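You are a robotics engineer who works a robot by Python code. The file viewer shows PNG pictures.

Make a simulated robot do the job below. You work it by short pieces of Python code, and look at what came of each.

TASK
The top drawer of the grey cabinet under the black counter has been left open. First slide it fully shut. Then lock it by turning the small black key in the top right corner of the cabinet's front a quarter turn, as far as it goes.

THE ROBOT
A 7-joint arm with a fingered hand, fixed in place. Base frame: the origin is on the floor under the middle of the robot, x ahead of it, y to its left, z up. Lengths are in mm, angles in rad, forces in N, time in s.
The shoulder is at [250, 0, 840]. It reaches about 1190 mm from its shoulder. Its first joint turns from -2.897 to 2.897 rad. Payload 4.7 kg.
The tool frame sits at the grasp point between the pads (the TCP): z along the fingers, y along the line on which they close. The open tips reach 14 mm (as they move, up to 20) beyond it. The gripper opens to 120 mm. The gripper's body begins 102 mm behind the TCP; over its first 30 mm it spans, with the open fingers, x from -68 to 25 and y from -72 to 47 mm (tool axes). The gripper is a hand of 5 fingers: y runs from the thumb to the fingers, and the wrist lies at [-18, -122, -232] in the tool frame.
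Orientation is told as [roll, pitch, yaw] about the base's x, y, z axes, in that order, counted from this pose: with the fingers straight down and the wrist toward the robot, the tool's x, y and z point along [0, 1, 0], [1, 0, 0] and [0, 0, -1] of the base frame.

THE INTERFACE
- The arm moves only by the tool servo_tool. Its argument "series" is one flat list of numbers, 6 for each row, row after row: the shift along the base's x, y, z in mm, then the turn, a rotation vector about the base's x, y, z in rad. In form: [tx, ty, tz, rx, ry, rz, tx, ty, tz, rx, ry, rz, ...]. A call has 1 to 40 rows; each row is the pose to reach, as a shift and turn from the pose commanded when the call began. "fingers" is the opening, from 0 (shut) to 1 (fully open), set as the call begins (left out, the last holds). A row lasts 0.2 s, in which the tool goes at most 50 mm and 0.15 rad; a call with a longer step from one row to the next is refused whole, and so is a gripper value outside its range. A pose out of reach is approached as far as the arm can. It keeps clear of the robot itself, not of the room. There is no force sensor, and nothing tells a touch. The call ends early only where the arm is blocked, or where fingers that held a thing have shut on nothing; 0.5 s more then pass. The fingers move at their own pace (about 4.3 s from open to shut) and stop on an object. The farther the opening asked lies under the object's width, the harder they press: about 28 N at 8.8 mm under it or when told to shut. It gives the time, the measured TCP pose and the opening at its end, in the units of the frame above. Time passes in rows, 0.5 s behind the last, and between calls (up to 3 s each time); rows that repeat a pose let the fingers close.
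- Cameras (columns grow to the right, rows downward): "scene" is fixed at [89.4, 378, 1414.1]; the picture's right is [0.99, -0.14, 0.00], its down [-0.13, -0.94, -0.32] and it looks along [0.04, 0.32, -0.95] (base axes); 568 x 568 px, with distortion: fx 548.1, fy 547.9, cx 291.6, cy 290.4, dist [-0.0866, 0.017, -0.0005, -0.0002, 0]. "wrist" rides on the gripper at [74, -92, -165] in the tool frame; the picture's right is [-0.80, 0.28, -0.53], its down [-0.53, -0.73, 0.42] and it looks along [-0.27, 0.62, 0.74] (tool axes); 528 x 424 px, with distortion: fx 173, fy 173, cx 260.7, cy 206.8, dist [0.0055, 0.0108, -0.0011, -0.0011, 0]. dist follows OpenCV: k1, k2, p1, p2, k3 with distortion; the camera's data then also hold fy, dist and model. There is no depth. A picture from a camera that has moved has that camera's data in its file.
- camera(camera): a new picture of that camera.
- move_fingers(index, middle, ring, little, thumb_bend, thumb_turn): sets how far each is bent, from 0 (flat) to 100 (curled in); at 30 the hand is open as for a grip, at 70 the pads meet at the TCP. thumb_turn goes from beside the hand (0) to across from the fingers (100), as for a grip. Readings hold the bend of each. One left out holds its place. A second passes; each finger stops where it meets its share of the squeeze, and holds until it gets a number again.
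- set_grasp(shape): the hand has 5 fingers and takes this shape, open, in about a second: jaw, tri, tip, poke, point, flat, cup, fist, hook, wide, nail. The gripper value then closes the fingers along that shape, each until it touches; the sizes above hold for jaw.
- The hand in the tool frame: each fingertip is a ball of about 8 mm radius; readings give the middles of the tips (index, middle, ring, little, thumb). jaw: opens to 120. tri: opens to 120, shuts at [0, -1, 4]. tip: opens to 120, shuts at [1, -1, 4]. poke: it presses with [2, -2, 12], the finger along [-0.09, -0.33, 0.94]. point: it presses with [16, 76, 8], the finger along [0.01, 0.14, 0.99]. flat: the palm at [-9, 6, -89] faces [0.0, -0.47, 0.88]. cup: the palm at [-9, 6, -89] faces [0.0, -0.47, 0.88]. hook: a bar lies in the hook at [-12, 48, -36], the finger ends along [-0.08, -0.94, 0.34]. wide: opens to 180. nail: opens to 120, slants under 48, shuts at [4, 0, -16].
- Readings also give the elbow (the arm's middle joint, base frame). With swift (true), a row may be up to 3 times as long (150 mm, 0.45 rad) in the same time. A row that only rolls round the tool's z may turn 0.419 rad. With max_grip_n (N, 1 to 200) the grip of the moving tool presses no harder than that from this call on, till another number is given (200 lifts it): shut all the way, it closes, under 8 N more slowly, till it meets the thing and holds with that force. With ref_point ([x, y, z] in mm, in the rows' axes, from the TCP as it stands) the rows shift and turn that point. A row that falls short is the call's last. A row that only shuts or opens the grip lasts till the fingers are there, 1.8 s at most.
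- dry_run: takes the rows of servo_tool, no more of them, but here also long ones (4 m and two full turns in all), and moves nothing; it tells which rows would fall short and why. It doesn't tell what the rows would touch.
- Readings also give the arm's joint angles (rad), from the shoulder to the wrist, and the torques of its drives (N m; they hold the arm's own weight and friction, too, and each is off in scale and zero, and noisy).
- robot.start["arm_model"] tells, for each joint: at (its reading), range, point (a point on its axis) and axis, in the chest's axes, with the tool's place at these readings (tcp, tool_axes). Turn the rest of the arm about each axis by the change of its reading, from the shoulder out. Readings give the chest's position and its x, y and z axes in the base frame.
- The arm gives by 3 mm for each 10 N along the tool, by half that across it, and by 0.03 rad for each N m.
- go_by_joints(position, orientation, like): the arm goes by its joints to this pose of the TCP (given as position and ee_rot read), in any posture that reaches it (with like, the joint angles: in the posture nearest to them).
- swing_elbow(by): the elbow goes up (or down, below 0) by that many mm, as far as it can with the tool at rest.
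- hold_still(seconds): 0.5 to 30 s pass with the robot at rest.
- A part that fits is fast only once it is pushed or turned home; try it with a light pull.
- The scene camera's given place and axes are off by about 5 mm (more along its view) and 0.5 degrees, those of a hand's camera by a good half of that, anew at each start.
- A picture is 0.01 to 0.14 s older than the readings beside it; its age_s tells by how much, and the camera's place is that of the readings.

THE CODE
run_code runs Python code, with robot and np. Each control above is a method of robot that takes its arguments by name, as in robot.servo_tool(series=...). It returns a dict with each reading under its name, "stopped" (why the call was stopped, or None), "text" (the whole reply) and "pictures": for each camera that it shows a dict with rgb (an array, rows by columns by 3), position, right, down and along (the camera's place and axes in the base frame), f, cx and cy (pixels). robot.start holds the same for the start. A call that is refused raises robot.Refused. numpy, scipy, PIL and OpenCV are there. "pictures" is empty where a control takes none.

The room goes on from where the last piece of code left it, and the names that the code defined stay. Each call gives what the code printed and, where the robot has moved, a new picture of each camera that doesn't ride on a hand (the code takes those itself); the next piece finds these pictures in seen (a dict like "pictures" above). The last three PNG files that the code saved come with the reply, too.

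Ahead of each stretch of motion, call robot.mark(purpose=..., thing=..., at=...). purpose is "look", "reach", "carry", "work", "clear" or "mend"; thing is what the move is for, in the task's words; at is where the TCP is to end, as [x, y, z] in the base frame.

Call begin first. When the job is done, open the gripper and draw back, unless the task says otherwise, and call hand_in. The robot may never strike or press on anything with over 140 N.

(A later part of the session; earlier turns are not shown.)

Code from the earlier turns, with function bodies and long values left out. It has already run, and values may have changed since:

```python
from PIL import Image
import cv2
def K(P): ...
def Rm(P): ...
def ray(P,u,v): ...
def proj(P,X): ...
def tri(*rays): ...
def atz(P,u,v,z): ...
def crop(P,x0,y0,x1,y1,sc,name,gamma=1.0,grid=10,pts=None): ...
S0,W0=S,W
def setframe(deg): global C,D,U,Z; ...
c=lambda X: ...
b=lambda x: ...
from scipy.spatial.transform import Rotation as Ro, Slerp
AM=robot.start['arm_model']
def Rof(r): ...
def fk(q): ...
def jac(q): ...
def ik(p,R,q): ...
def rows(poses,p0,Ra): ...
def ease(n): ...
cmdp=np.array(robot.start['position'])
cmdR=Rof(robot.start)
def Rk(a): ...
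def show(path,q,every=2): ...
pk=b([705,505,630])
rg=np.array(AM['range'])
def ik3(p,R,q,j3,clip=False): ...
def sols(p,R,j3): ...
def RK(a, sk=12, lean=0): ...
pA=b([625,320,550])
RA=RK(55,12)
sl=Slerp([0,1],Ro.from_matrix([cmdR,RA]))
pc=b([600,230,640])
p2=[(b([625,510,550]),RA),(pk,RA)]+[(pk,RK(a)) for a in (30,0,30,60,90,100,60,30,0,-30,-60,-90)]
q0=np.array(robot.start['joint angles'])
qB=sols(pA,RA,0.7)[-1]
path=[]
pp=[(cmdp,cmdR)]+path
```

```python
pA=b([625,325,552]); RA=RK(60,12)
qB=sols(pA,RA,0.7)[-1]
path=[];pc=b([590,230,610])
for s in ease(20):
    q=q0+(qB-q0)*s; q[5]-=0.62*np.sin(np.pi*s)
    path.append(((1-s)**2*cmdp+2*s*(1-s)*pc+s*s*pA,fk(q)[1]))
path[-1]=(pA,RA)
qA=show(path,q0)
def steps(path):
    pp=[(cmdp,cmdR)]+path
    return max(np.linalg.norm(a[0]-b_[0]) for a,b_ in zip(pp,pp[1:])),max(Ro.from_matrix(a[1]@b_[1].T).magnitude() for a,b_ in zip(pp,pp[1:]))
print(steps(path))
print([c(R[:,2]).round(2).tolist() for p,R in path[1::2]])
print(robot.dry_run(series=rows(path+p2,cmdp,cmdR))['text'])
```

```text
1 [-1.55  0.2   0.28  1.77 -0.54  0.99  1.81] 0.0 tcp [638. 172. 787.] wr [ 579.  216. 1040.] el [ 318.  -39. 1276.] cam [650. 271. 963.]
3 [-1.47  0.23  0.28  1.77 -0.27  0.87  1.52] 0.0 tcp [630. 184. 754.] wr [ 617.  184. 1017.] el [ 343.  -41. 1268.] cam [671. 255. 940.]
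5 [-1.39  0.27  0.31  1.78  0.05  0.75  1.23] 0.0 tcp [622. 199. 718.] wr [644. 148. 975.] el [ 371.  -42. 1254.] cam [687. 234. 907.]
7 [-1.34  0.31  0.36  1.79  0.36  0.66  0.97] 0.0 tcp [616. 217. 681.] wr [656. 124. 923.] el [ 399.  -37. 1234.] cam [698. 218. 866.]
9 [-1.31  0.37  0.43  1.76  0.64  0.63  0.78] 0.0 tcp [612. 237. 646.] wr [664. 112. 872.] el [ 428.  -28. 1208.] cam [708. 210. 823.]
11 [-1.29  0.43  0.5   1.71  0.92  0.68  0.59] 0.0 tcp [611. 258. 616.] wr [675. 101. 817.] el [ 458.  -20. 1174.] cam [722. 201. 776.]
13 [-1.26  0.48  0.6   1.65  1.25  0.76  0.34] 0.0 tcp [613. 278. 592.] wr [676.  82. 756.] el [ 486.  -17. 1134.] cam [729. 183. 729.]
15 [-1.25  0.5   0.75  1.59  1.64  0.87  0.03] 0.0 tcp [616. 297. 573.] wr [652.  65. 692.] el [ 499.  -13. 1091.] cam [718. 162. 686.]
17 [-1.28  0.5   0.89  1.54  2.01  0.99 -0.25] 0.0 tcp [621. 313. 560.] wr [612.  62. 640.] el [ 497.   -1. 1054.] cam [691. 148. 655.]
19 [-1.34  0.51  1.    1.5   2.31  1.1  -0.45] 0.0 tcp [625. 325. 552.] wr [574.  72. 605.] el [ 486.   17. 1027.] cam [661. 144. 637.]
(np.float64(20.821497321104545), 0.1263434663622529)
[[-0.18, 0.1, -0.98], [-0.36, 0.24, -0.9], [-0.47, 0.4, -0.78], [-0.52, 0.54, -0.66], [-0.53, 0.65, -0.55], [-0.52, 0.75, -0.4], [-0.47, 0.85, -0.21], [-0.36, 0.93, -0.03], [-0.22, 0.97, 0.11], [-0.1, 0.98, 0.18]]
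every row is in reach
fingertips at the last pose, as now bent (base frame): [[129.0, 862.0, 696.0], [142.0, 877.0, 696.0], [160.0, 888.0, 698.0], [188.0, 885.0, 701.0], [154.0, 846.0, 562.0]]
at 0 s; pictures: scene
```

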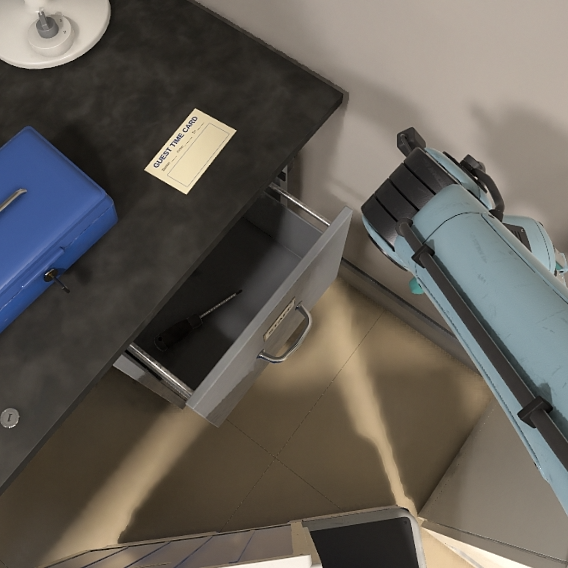

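```python
log=[]
def go(path,**kw):
    global cmdp,cmdR,r
    r=robot.servo_tool(series=rows(path,cmdp,cmdR),**kw)
    cmdp,cmdR=path[-1]
    rep(r);return r
def rep(r):
    log.append(r)
    print('stopped',r['stopped'],'t',r['t'],'tcp',c(r['position']).round(1),'cmd',c(cmdp).round(1),'rot err',c(Ro.from_matrix(Rof(r)@cmdR.T).as_rotvec()),'w',r['width'])
    print(' q',r['joint angles'],'\n tau',r['joint torques'],'\n bend',r['bend'],r['fingertips'])
def wrist(name='w.png',g=0.8):
    P=robot.camera(camera='wrist')['pictures']['wrist']
    crop(P,0,0,528,424,2,name,g,grid=50);return P
robot.mark(purpose='reach',thing='top drawer',at=pA.tolist())
go(path,fingers=0.03)
W1=wrist()
```

```text
stopped None t 4.8 tcp [626.1 324.9 552.9] cmd [625. 325. 552.] rot err [-0.004  0.    -0.002] w 3.4
 q [-1.337, 0.482, 1.035, 1.47, 2.304, 1.084, -0.443] 
 tau [-1.06, -28.26, -20.51, -6.35, 0.39, 1.58, 0.11] 
 bend [70.0, 69.0, 69.0, 68.0, 69.0, 100.0] [[7.0, 9.5, 4.7], [-12.3, 9.9, 4.8], [-31.7, 11.1, 0.5], [-51.2, 14.1, -15.2], [-0.4, -11.1, 3.8]]
at 5 s; pictures: scene, w.png
```

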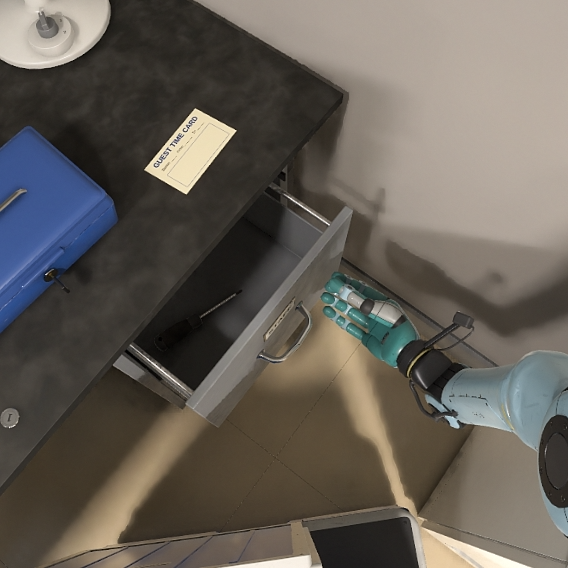

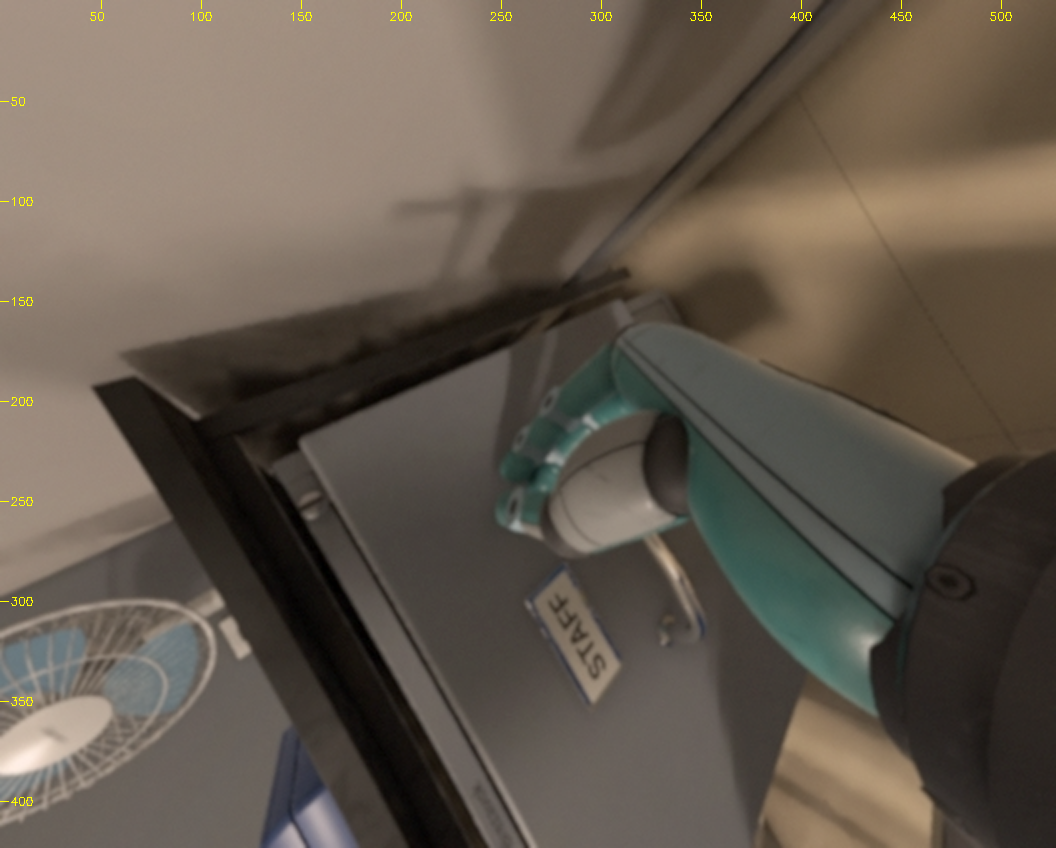

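```python
def multi(cam='wrist',n=6):
    Ps=[robot.camera(camera=cam)['pictures'][cam] for _ in range(n)]
    P=dict(Ps[-1]);P['rgb']=np.mean([p['rgb'] for p in Ps],0).round().astype(np.uint8);return P
def rect(P,d,u0,u1,z0,z1,sc,name,g=0.6,grid=20,pts=None):
    us=np.arange(u0,u1,1/sc);zs=np.arange(z1,z0,-1/sc)
    uu,zz=np.meshgrid(us,zs);X=np.stack([uu,np.full_like(uu,d),zz],-1).reshape(-1,3)@C.T
    cc=(X-P['position'])@Rm(P);x=cc[:,0]/cc[:,2];y=cc[:,1]/cc[:,2];k1,k2,p1,p2,_=P['dist'];r2=x*x+y*y;f=1+k1*r2+k2*r2*r2
    mx=(x*f+2*p1*x*y+p2*(r2+2*x*x))*P['f']+P['cx'];my=(y*f+p1*(r2+2*y*y)+2*p2*x*y)*P['fy']+P['cy']
    im=cv2.remap(P['rgb'].astype(np.float32),mx.reshape(uu.shape).astype(np.float32),my.reshape(uu.shape).astype(np.float32),cv2.INTER_CUBIC)
    im=np.ascontiguousarray((255*np.clip(im/np.percentile(im,99.8),0,1)**g).astype(np.uint8))
    for u in range((int(u0)//grid+1)*grid,int(u1),grid):
        X=int((u-u0)*sc);cv2.line(im,(X,0),(X,8),(255,255,0),1);cv2.putText(im,str(u),(X-12,20),0,.38,(255,255,0),1)
    for z in range((int(z0)//grid+1)*grid,int(z1),grid):
        Y=int((z1-z)*sc);cv2.line(im,(0,Y),(8,Y),(255,255,0),1);cv2.putText(im,str(z),(10,Y+4),0,.38,(255,255,0),1)
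    Image.fromarray(im).save(name)
W1=multi()
rect(W1,525,560,860,520,780,3.5,'a.png')
crop(W1,120,200,200,280,12,'b.png',0.6)
crop(W1,240,250,370,370,8,'c.png',0.6)
print(c(W1['position']))
```

```text
[663.024 142.561 636.9  ]
at 5 s; pictures: a.png, b.png, c.png
```

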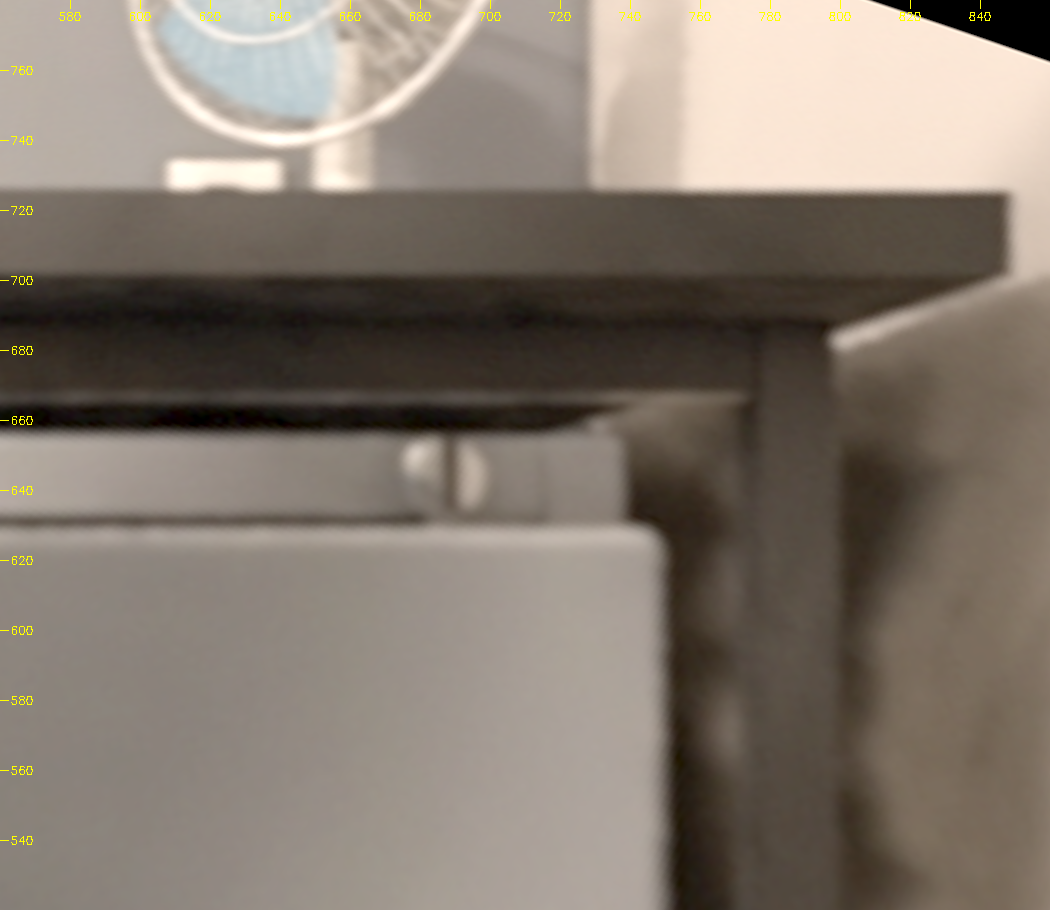

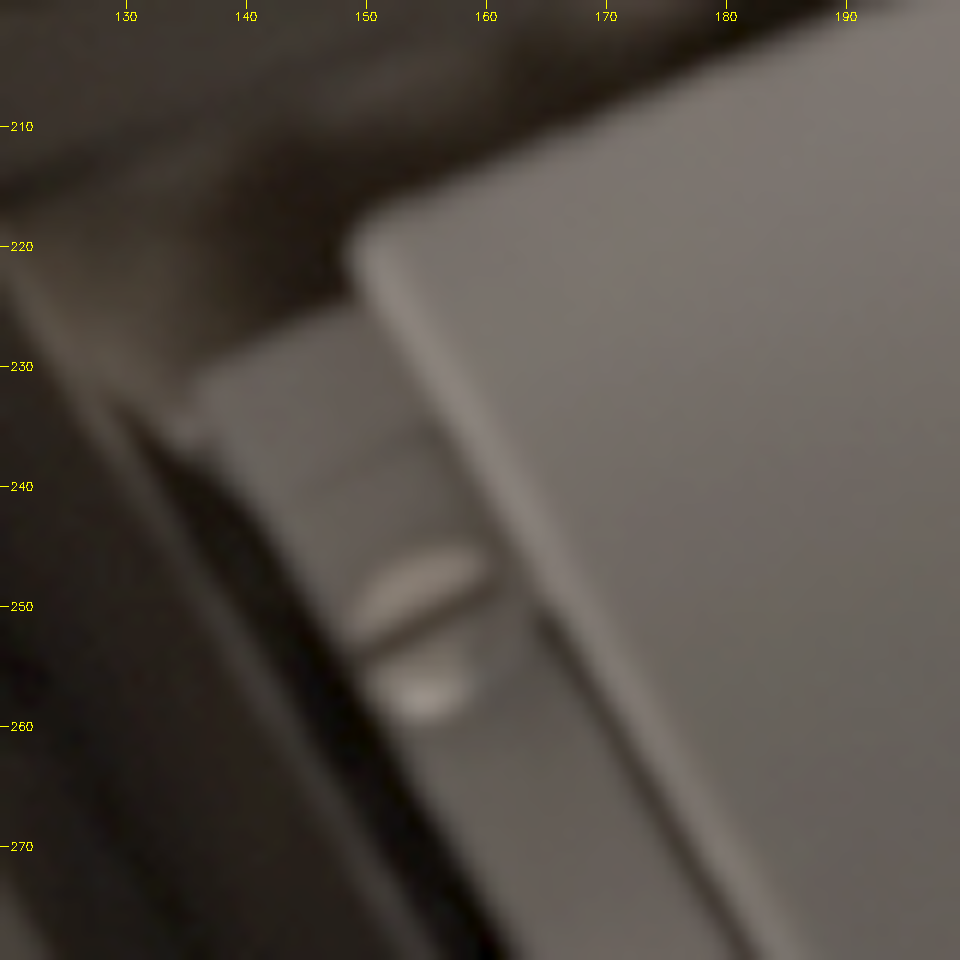

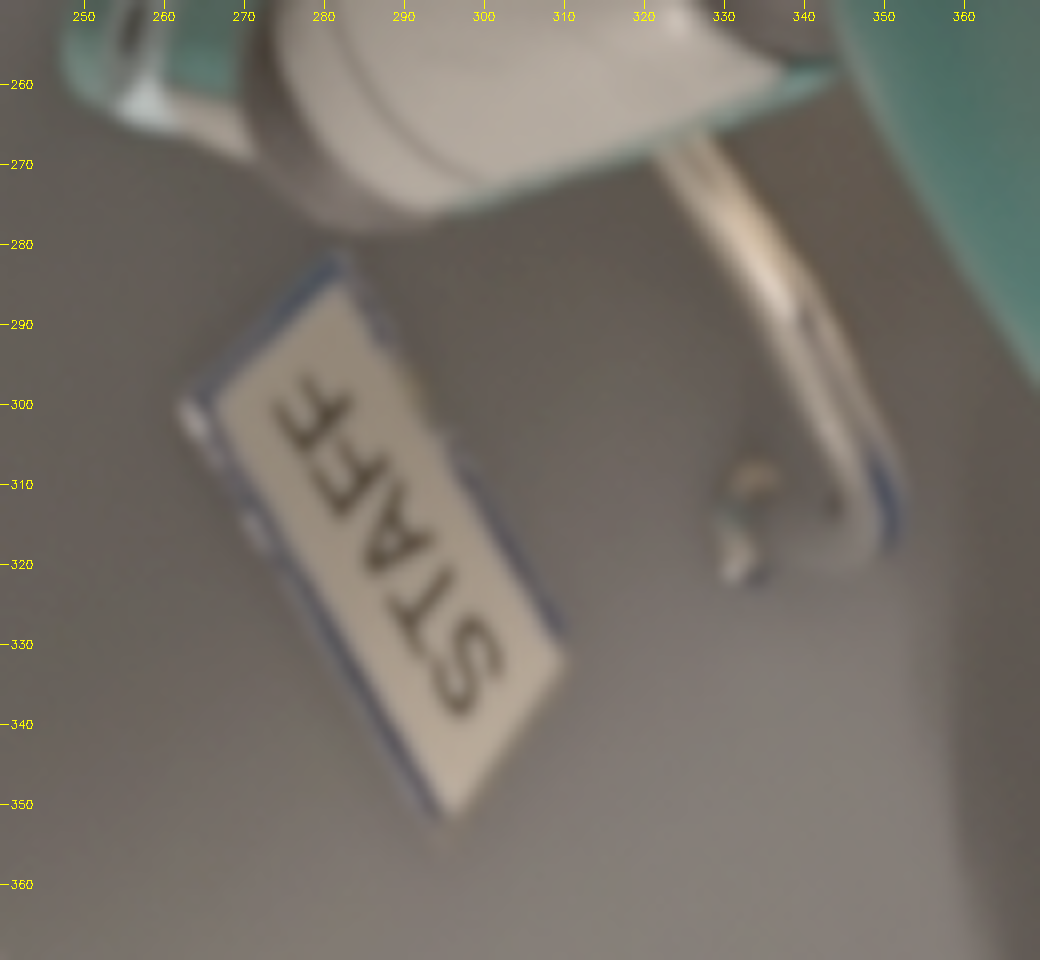

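```python
def T(*rs):
    X,e=tri(*rs);return c(X).round(1),e
print('TR',T(ray(S0,352.3,210.3),ray(W0,45,274.5),ray(W1,150.5,217.5)))
print('TR w',T(ray(W0,45,274.5),ray(W1,150.5,217.5)))
print('TR s',T(ray(S0,352.3,210.3),ray(W1,150.5,217.5)))
print('label tr',T(ray(S0,294.5,297),ray(W0,66,402),ray(W1,262,299.5)))
print('label tl',T(ray(S0,263,335),ray(W1,294.5,356)))
print('handleL',T(ray(S0,260,354),ray(W1,333,315)))
print('counter',T(ray(S0,342.5,93.5),ray(W1,45.5,192.5)))
print('counter low',T(ray(S0,341.5,102),ray(W1,67,188)))
print('BR',T(ray(S0,336,279),ray(W0,92,292),ray(W1,305,151)))
print('cab floor R',c(atz(W1,331,146,0)),'leg',c(atz(W1,313,134,0)),'tile',c(atz(W1,399,46,0)))
def atd(P,u,v,dd,ax=1):
    o,d=ray(P,u,v);o=c(o);d=c(d);return o+d*(dd-o[ax])/d[ax]
for dd in (505,515,525,535): print(dd,atd(S0,287,165,dd),atd(S0,286.5,205,dd),atd(W1,135.5,231,dd))
S1=multi('scene')
tips=[r['position']+Rof(r)@t for t in r['fingertips']]
crop(S1,300,250,400,350,9,'a.png',0.8,pts=proj(S1,tips))
crop(W1,225,190,305,290,10,'b.png',0.7,pts=proj(W1,tips))
rect(W1,520,560,860,-20,400,2.5,'c.png')
```

```text
TR (array([711.4, 364.8, 628. ]), [7.4, 6.2, 2.5])
TR w (array([712.3, 358.4, 629.7]), [0.4, 0.4])
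TR s (array([711.3, 370.6, 627.8]), [3.7, 3.7])
label tr (array([555.7, 363.6, 566.4]), [6.5, 7.0, 2.6])
label tl (array([469.9, 369.5, 567.1]), [0.5, 0.5])
handleL (array([455. , 369.9, 480.2]), [0.0, 0.0])
counter (array([825.3, 480.9, 713.8]), [1.9, 1.9])
counter low (array([824.4, 480.6, 693.8]), [1.4, 1.4])
BR (array([705.4, 362.9, 339. ]), [11.0, 7.3, 8.8])
cab floor R [724.639 514.42    0.   ] leg [804.46  553.066  -0.   ] tile [827.129 251.491   0.   ]
505 [710.762 505.    626.843] [707.443 505.    490.1  ] [733.928 505.    653.714]
515 [723.507 515.    600.531] [720.077 515.    459.218] [735.885 515.    654.178]
525 [736.252 525.    574.219] [732.711 525.    428.336] [737.841 525.    654.642]
535 [748.997 535.    547.907] [745.345 535.    397.454] [739.797 535.    655.106]
at 5 s; pictures: a.png, b.png, c.png
```

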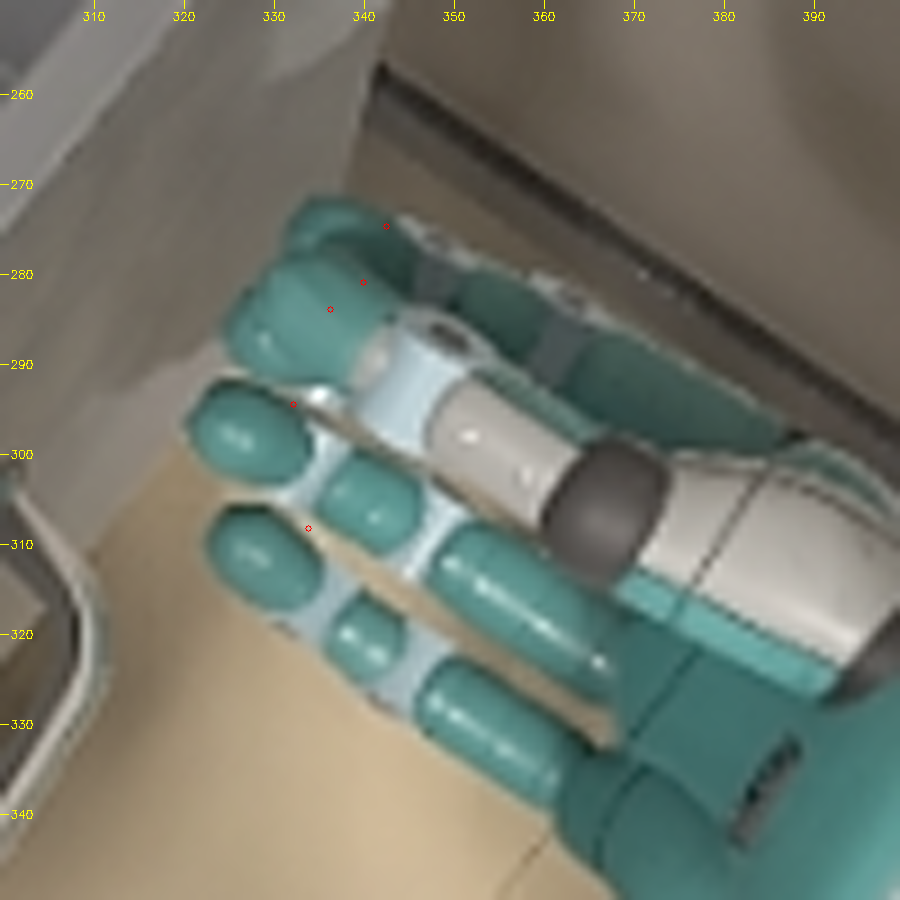

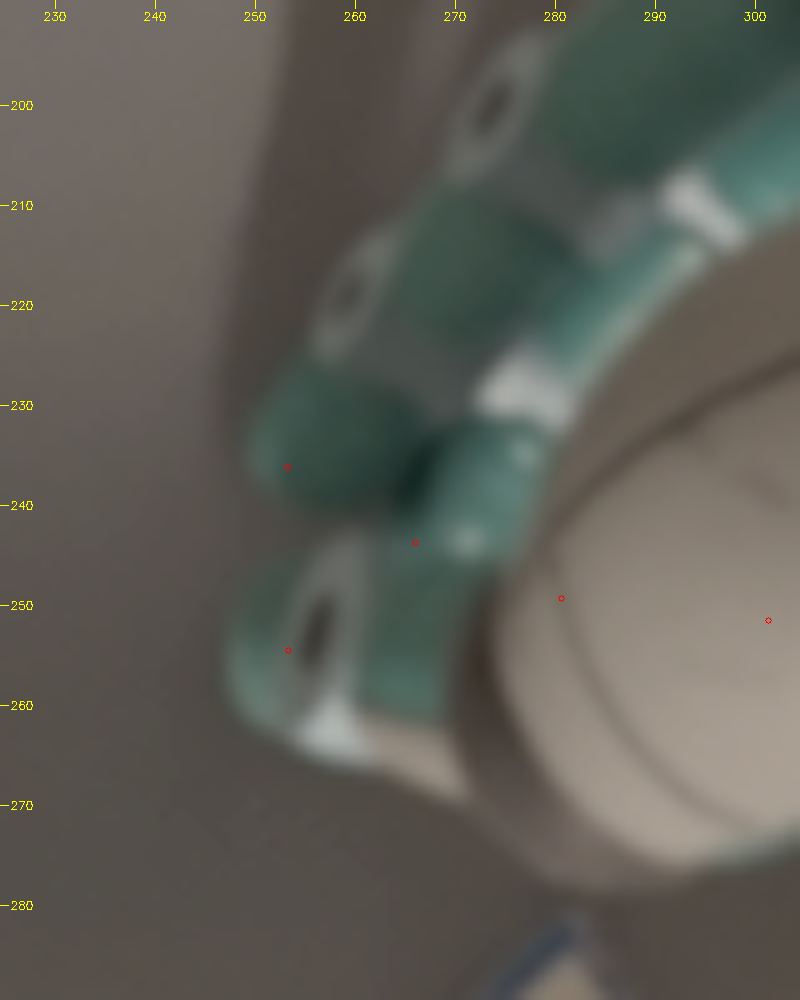

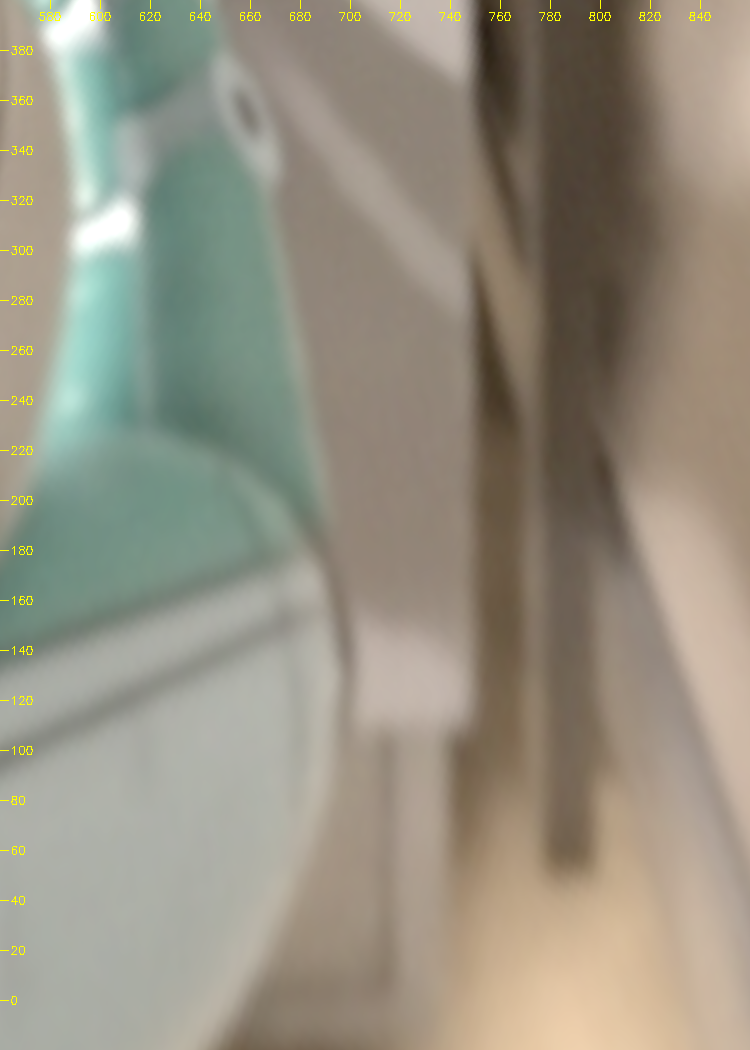

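```python
def line(p1,R1_=None,n=10,e=True):
    R1_=cmdR if R1_ is None else R1_
    sl=Slerp([0,1],Ro.from_matrix([cmdR,R1_]))
    ss=ease(n) if e else np.arange(1,n+1)/n
    return [(cmdp+(p1-cmdp)*s,sl(min(1,s)).as_matrix()) for s in ss]
robot.mark(purpose='work',thing='top drawer',at=b([625,503,552]).tolist())
go(line(b([625,491,552]),n=14))
W2=multi();crop(W2,0,0,528,424,2,'w.png',.7,grid=50)
rect(W2,515,600,780,540,720,5,'a.png')
S2=multi('scene');crop(S2,100,140,400,440,3,'b.png',.7,grid=20)
```

```text
stopped None t 8.1 tcp [624.6 490.5 551.1] cmd [625. 491. 552.] rot err [-0.004  0.002  0.002] w 3.1
 q [-1.587, 0.632, 0.916, 1.253, 2.494, 0.909, -0.349] 
 tau [-1.18, -32.7, -23.63, -9.33, 0.5, 1.45, 0.09] 
 bend [68.0, 69.0, 69.0, 68.0, 69.0, 100.0] [[7.6, 11.4, 5.3], [-12.3, 9.9, 4.8], [-31.7, 11.1, 0.5], [-51.2, 14.1, -15.2], [-0.4, -11.1, 3.8]]
at 9 s; pictures: scene, w.png, a.png, b.png
```

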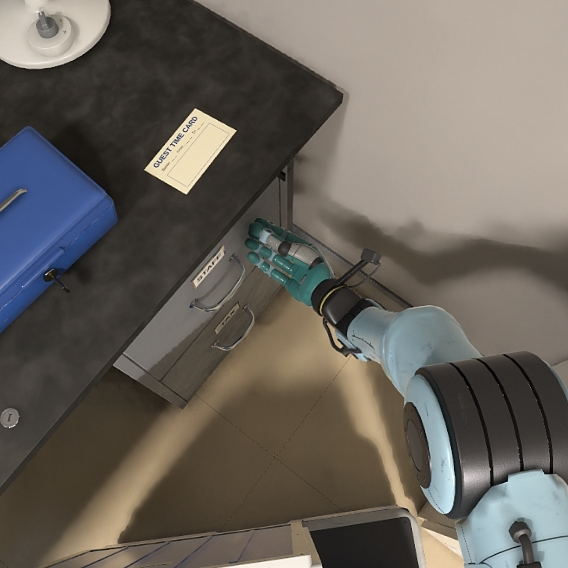

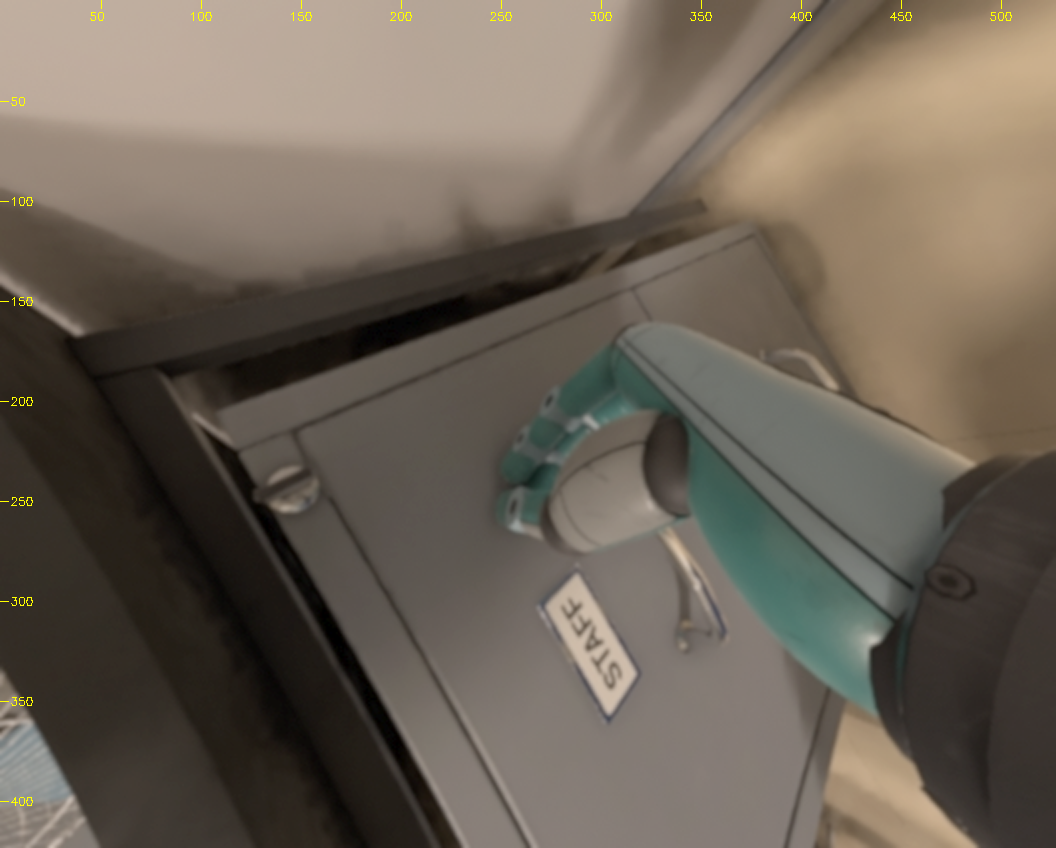

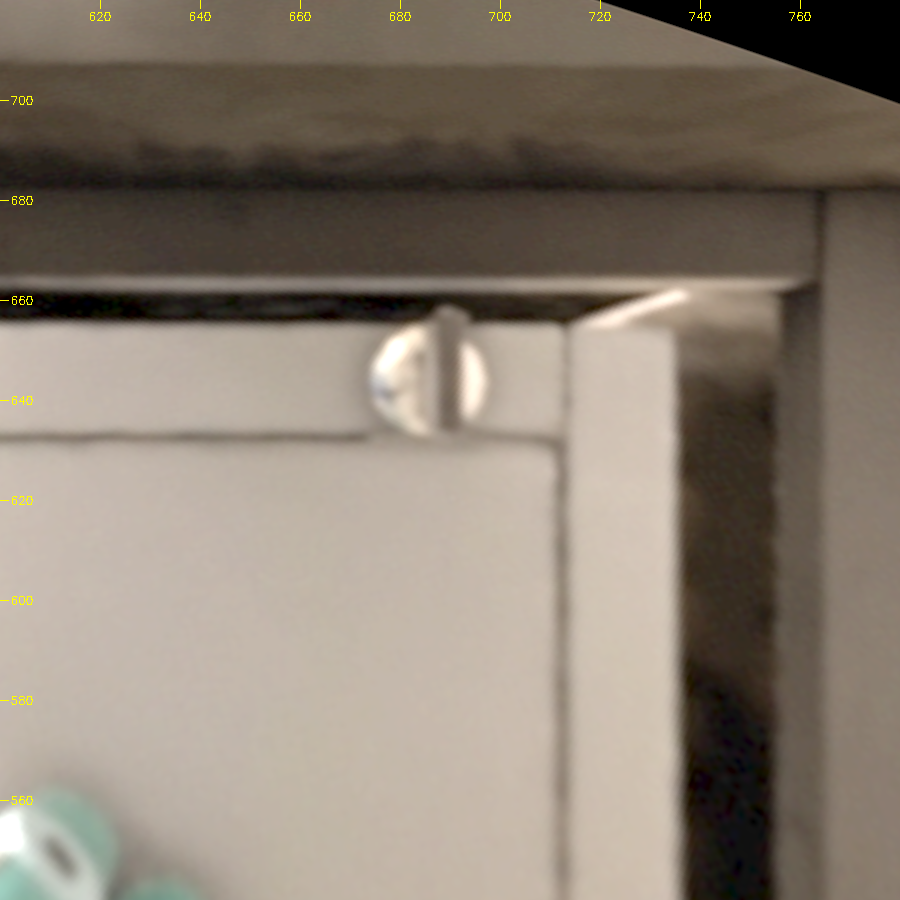

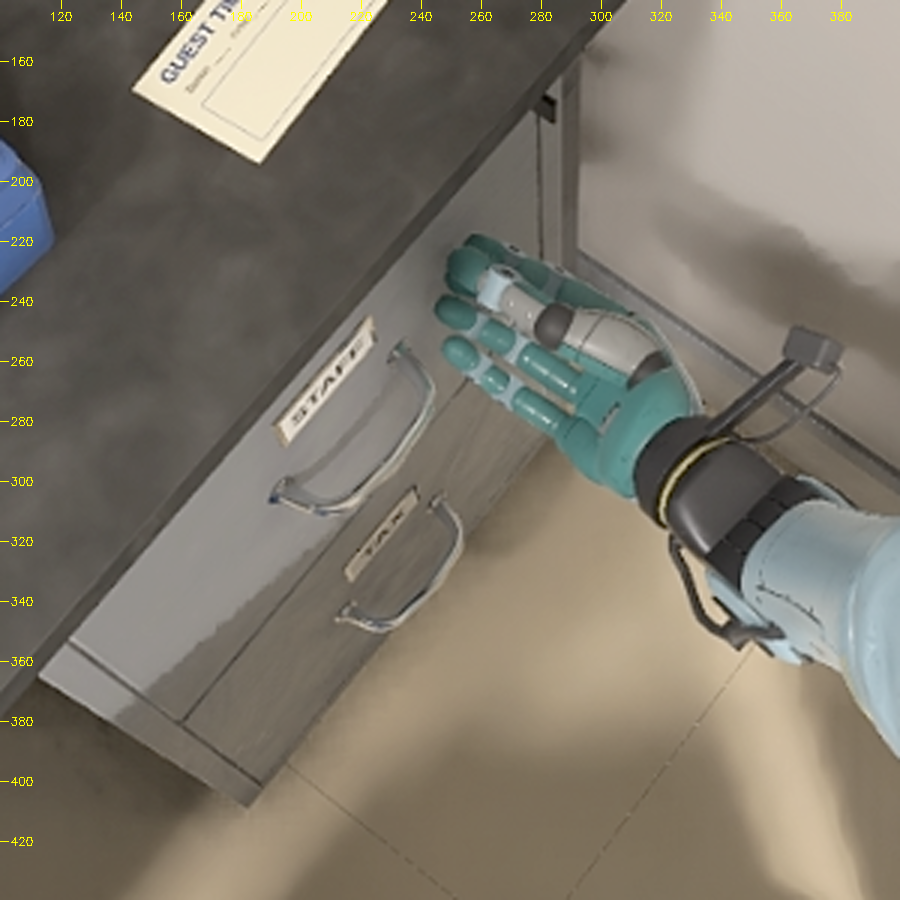

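```python
crop(S2,100,330,210,420,9,'a.png',.7)
crop(W2,240,250,370,370,8,'b.png',0.6)
rect(W2,515,660,745,615,675,12,'c.png',g=1.0,grid=5)
print(c(W2['position']))
print('label tl',T(ray(S2,190.5+6.5,282-2.8),ray(W2,304.5,361.5)),'before',T(ray(S0,263+6.5,335-2.8),ray(W1,294.5,356)))
print('floor R',T(ray(W1,331,146),ray(W2,377,110)))
```

```text
[661.872 308.445 636.8  ]
label tl (array([476.2, 511.6, 568.6]), [3.2, 3.2]) before (array([478.1, 362.4, 570.1]), [2.1, 2.1])
floor R (array([724.8, 501. ,  23.5]), [2.5, 2.5])
at 9 s; pictures: a.png, b.png, c.png
```

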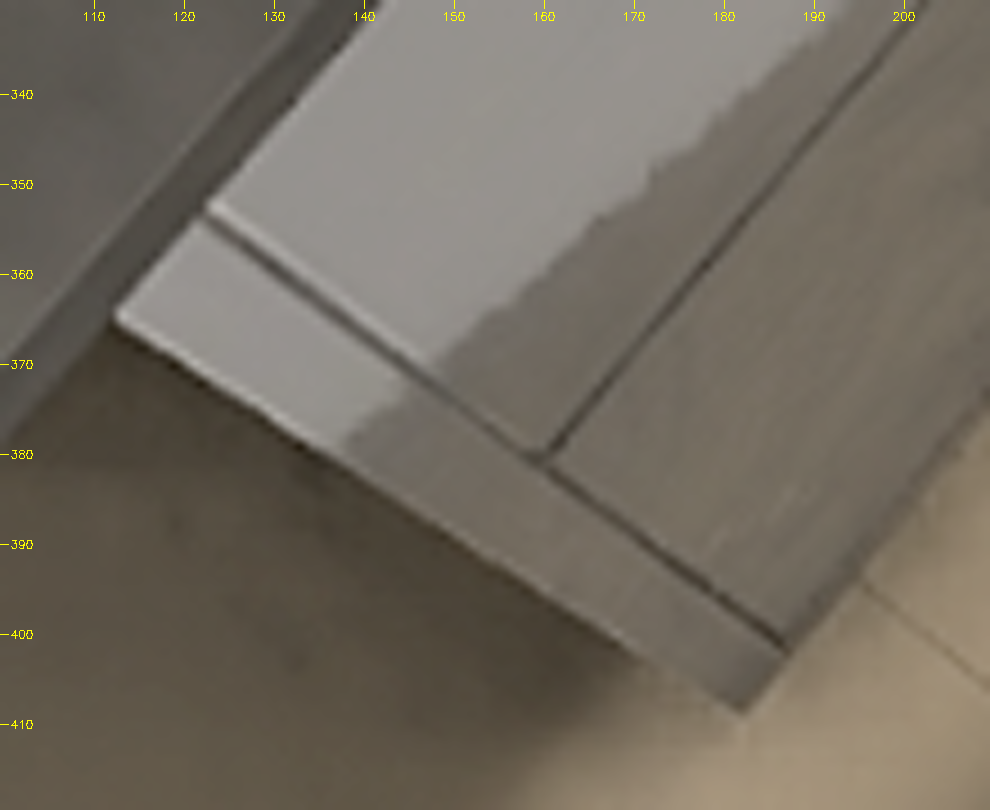

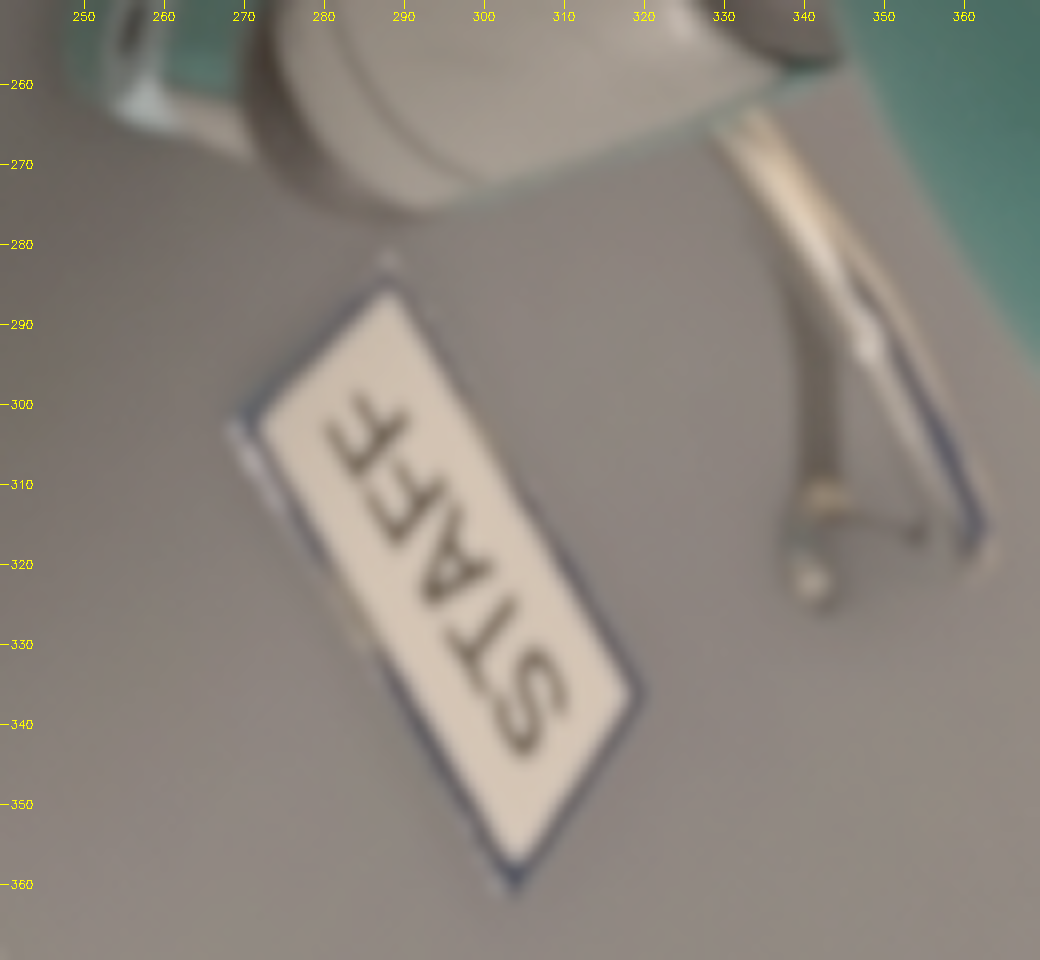

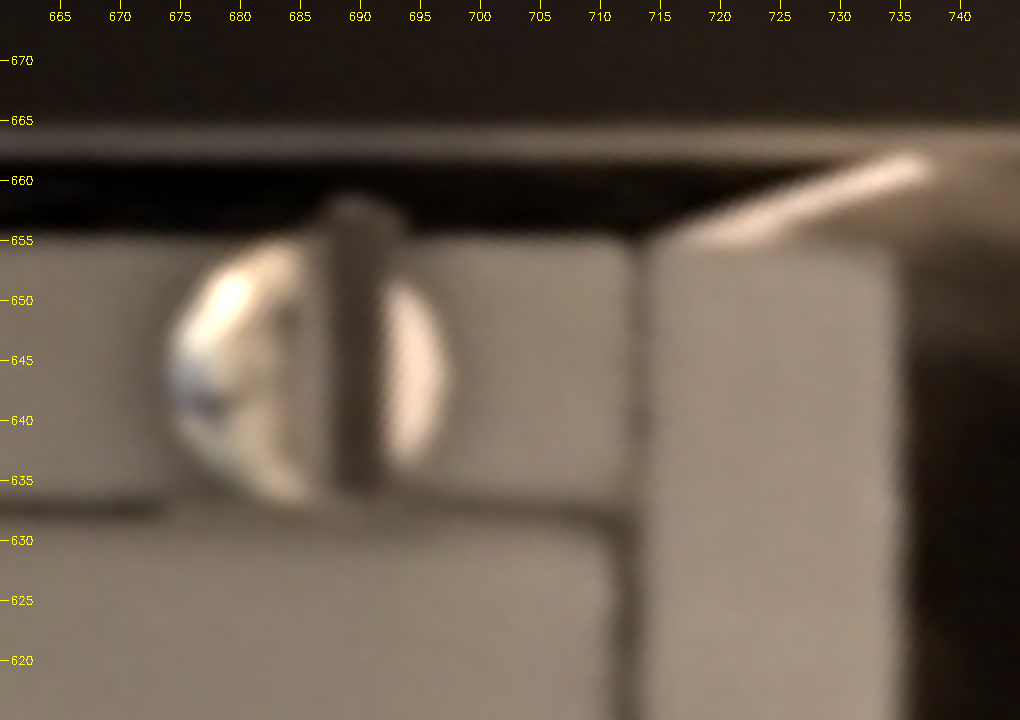

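```python
go(line(b([625,501,552]),n=3))
W3=multi();S3=multi('scene')
crop(S3,100,330,210,420,9,'a.png',.7)
crop(W3,240,250,370,370,8,'b.png',0.6)
def shift(A,B,x0,y0,x1,y1):
    a=cv2.cvtColor(A['rgb'],cv2.COLOR_RGB2GRAY).astype(np.float32);b_=cv2.cvtColor(B['rgb'],cv2.COLOR_RGB2GRAY).astype(np.float32)
    M=np.float32([[1,0,x0],[0,1,y0]]);cc,M=cv2.findTransformECC(a[y0:y1,x0:x1].copy(),b_,M,cv2.MOTION_TRANSLATION,(3,100,1e-5),None,1);return M[:,2]-[x0,y0],cc
print('label shift',shift(S2,S3,188,243,228,290))
```

```text
stopped None t 9.9 tcp [626.1 498.3 552.3] cmd [625. 501. 552.] rot err [-0.005  0.004 -0.003] w 3.9
 q [-1.595, 0.642, 0.909, 1.239, 2.503, 0.897, -0.344] 
 tau [-3.38, -34.58, -25.68, -10.86, 0.33, 2.02, -0.06] 
 bend [70.0, 69.0, 69.0, 68.0, 69.0, 100.0] [[7.0, 8.4, 4.3], [-12.3, 9.9, 4.8], [-31.7, 11.1, 0.5], [-51.2, 14.1, -15.2], [0.0, -12.7, 3.8]]
label shift (array([-0.022, -0.006]), 0.998289849901503)
at 10 s; pictures: scene, a.png, b.png
```

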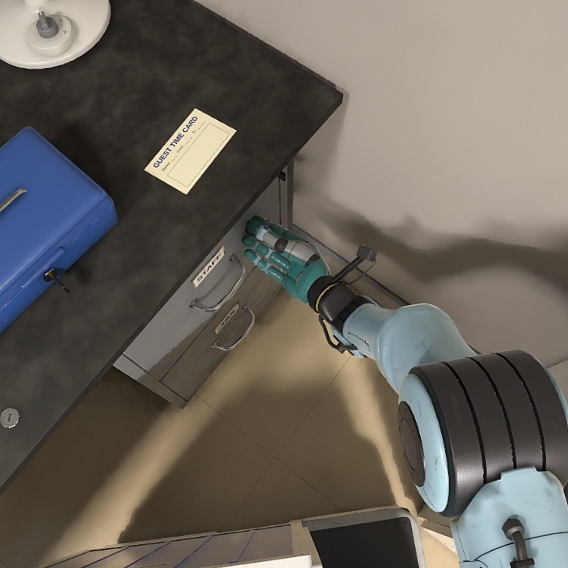

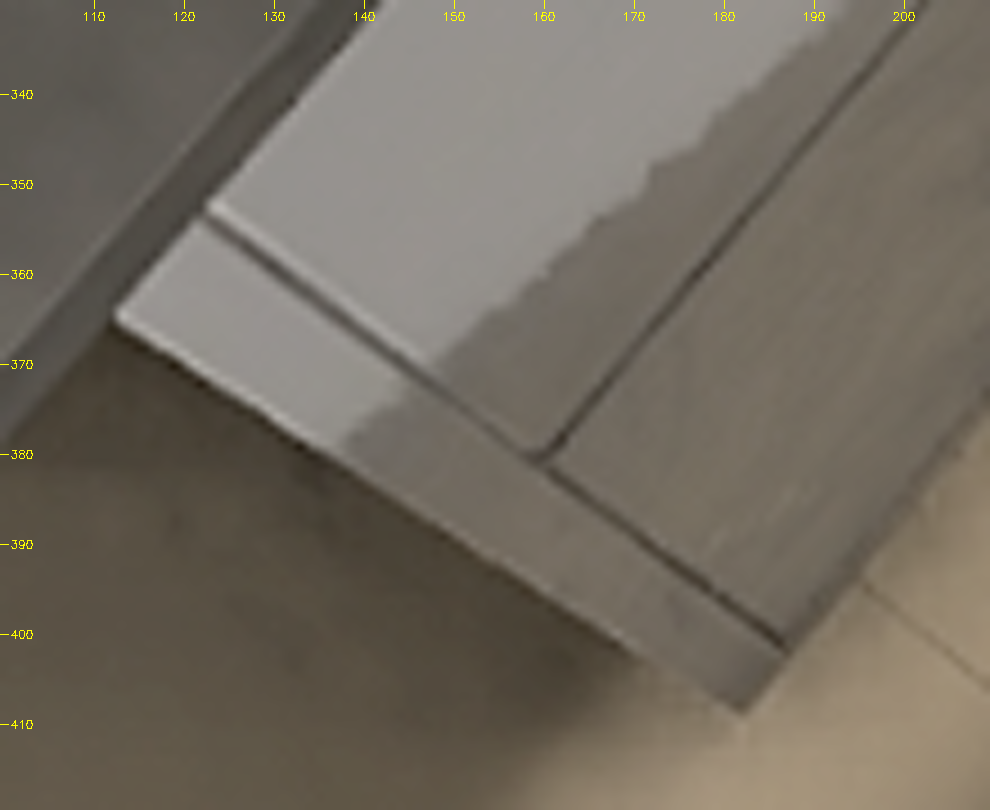

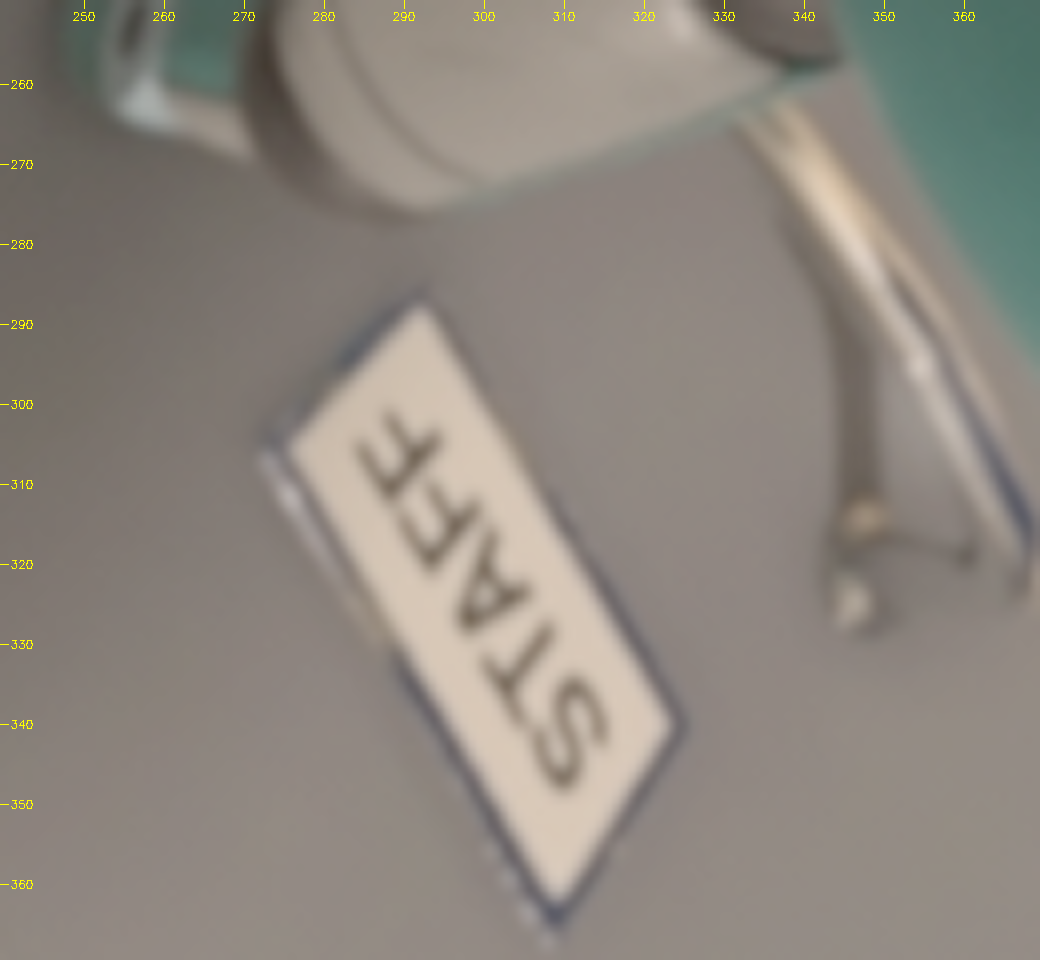

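```python
pP=b([685.5,447,646.5]);pc=b([632,425,565])
path=[((1-s)**2*cmdp+2*s*(1-s)*pc+s*s*pP,RK(60*(1-s),12)) for s in ease(12)]
print(steps(path));dr=robot.dry_run(series=rows(path,cmdp,cmdR))['text'];print(dr)
assert 'every row' in dr
robot.mark(purpose='reach',thing='small black key',at=b([685.5,488,646.5]).tolist())
go(path,fingers=0.27)
W4=multi();crop(W4,0,0,528,424,2,'w.png',.7,grid=50)
rect(W4,513,640,760,580,680,8,'a.png',g=.8,grid=10)
print(c(W4['position']))
```

```text
(np.float64(14.322273474466906), 0.10847706114825874)
every row is in reach
fingertips at the last pose, as now bent (base frame): [[175.0, 809.0, 654.0], [176.0, 810.0, 634.0], [179.0, 809.0, 615.0], [193.0, 804.0, 596.0], [163.0, 792.0, 647.0]]
stopped None t 12.8 tcp [686.  446.5 647. ] cmd [685.5 447.  646.5] rot err [-0.002 -0.    -0.003] w 32.8
 q [-1.485, 0.518, 1.04, 1.185, 2.684, 1.211, -1.4] 
 tau [-0.95, -31.3, -24.14, -10.6, 0.45, 1.77, 0.0] 
 bend [59.0, 60.0, 59.0, 59.0, 59.0, 100.0] [[7.3, 25.4, 5.3], [-12.9, 24.0, 4.1], [-32.5, 25.4, 0.2], [-51.0, 27.5, -14.3], [-0.2, -26.7, 2.8]]
[629.992 265.851 721.6  ]
at 13 s; pictures: scene, w.png, a.png
```

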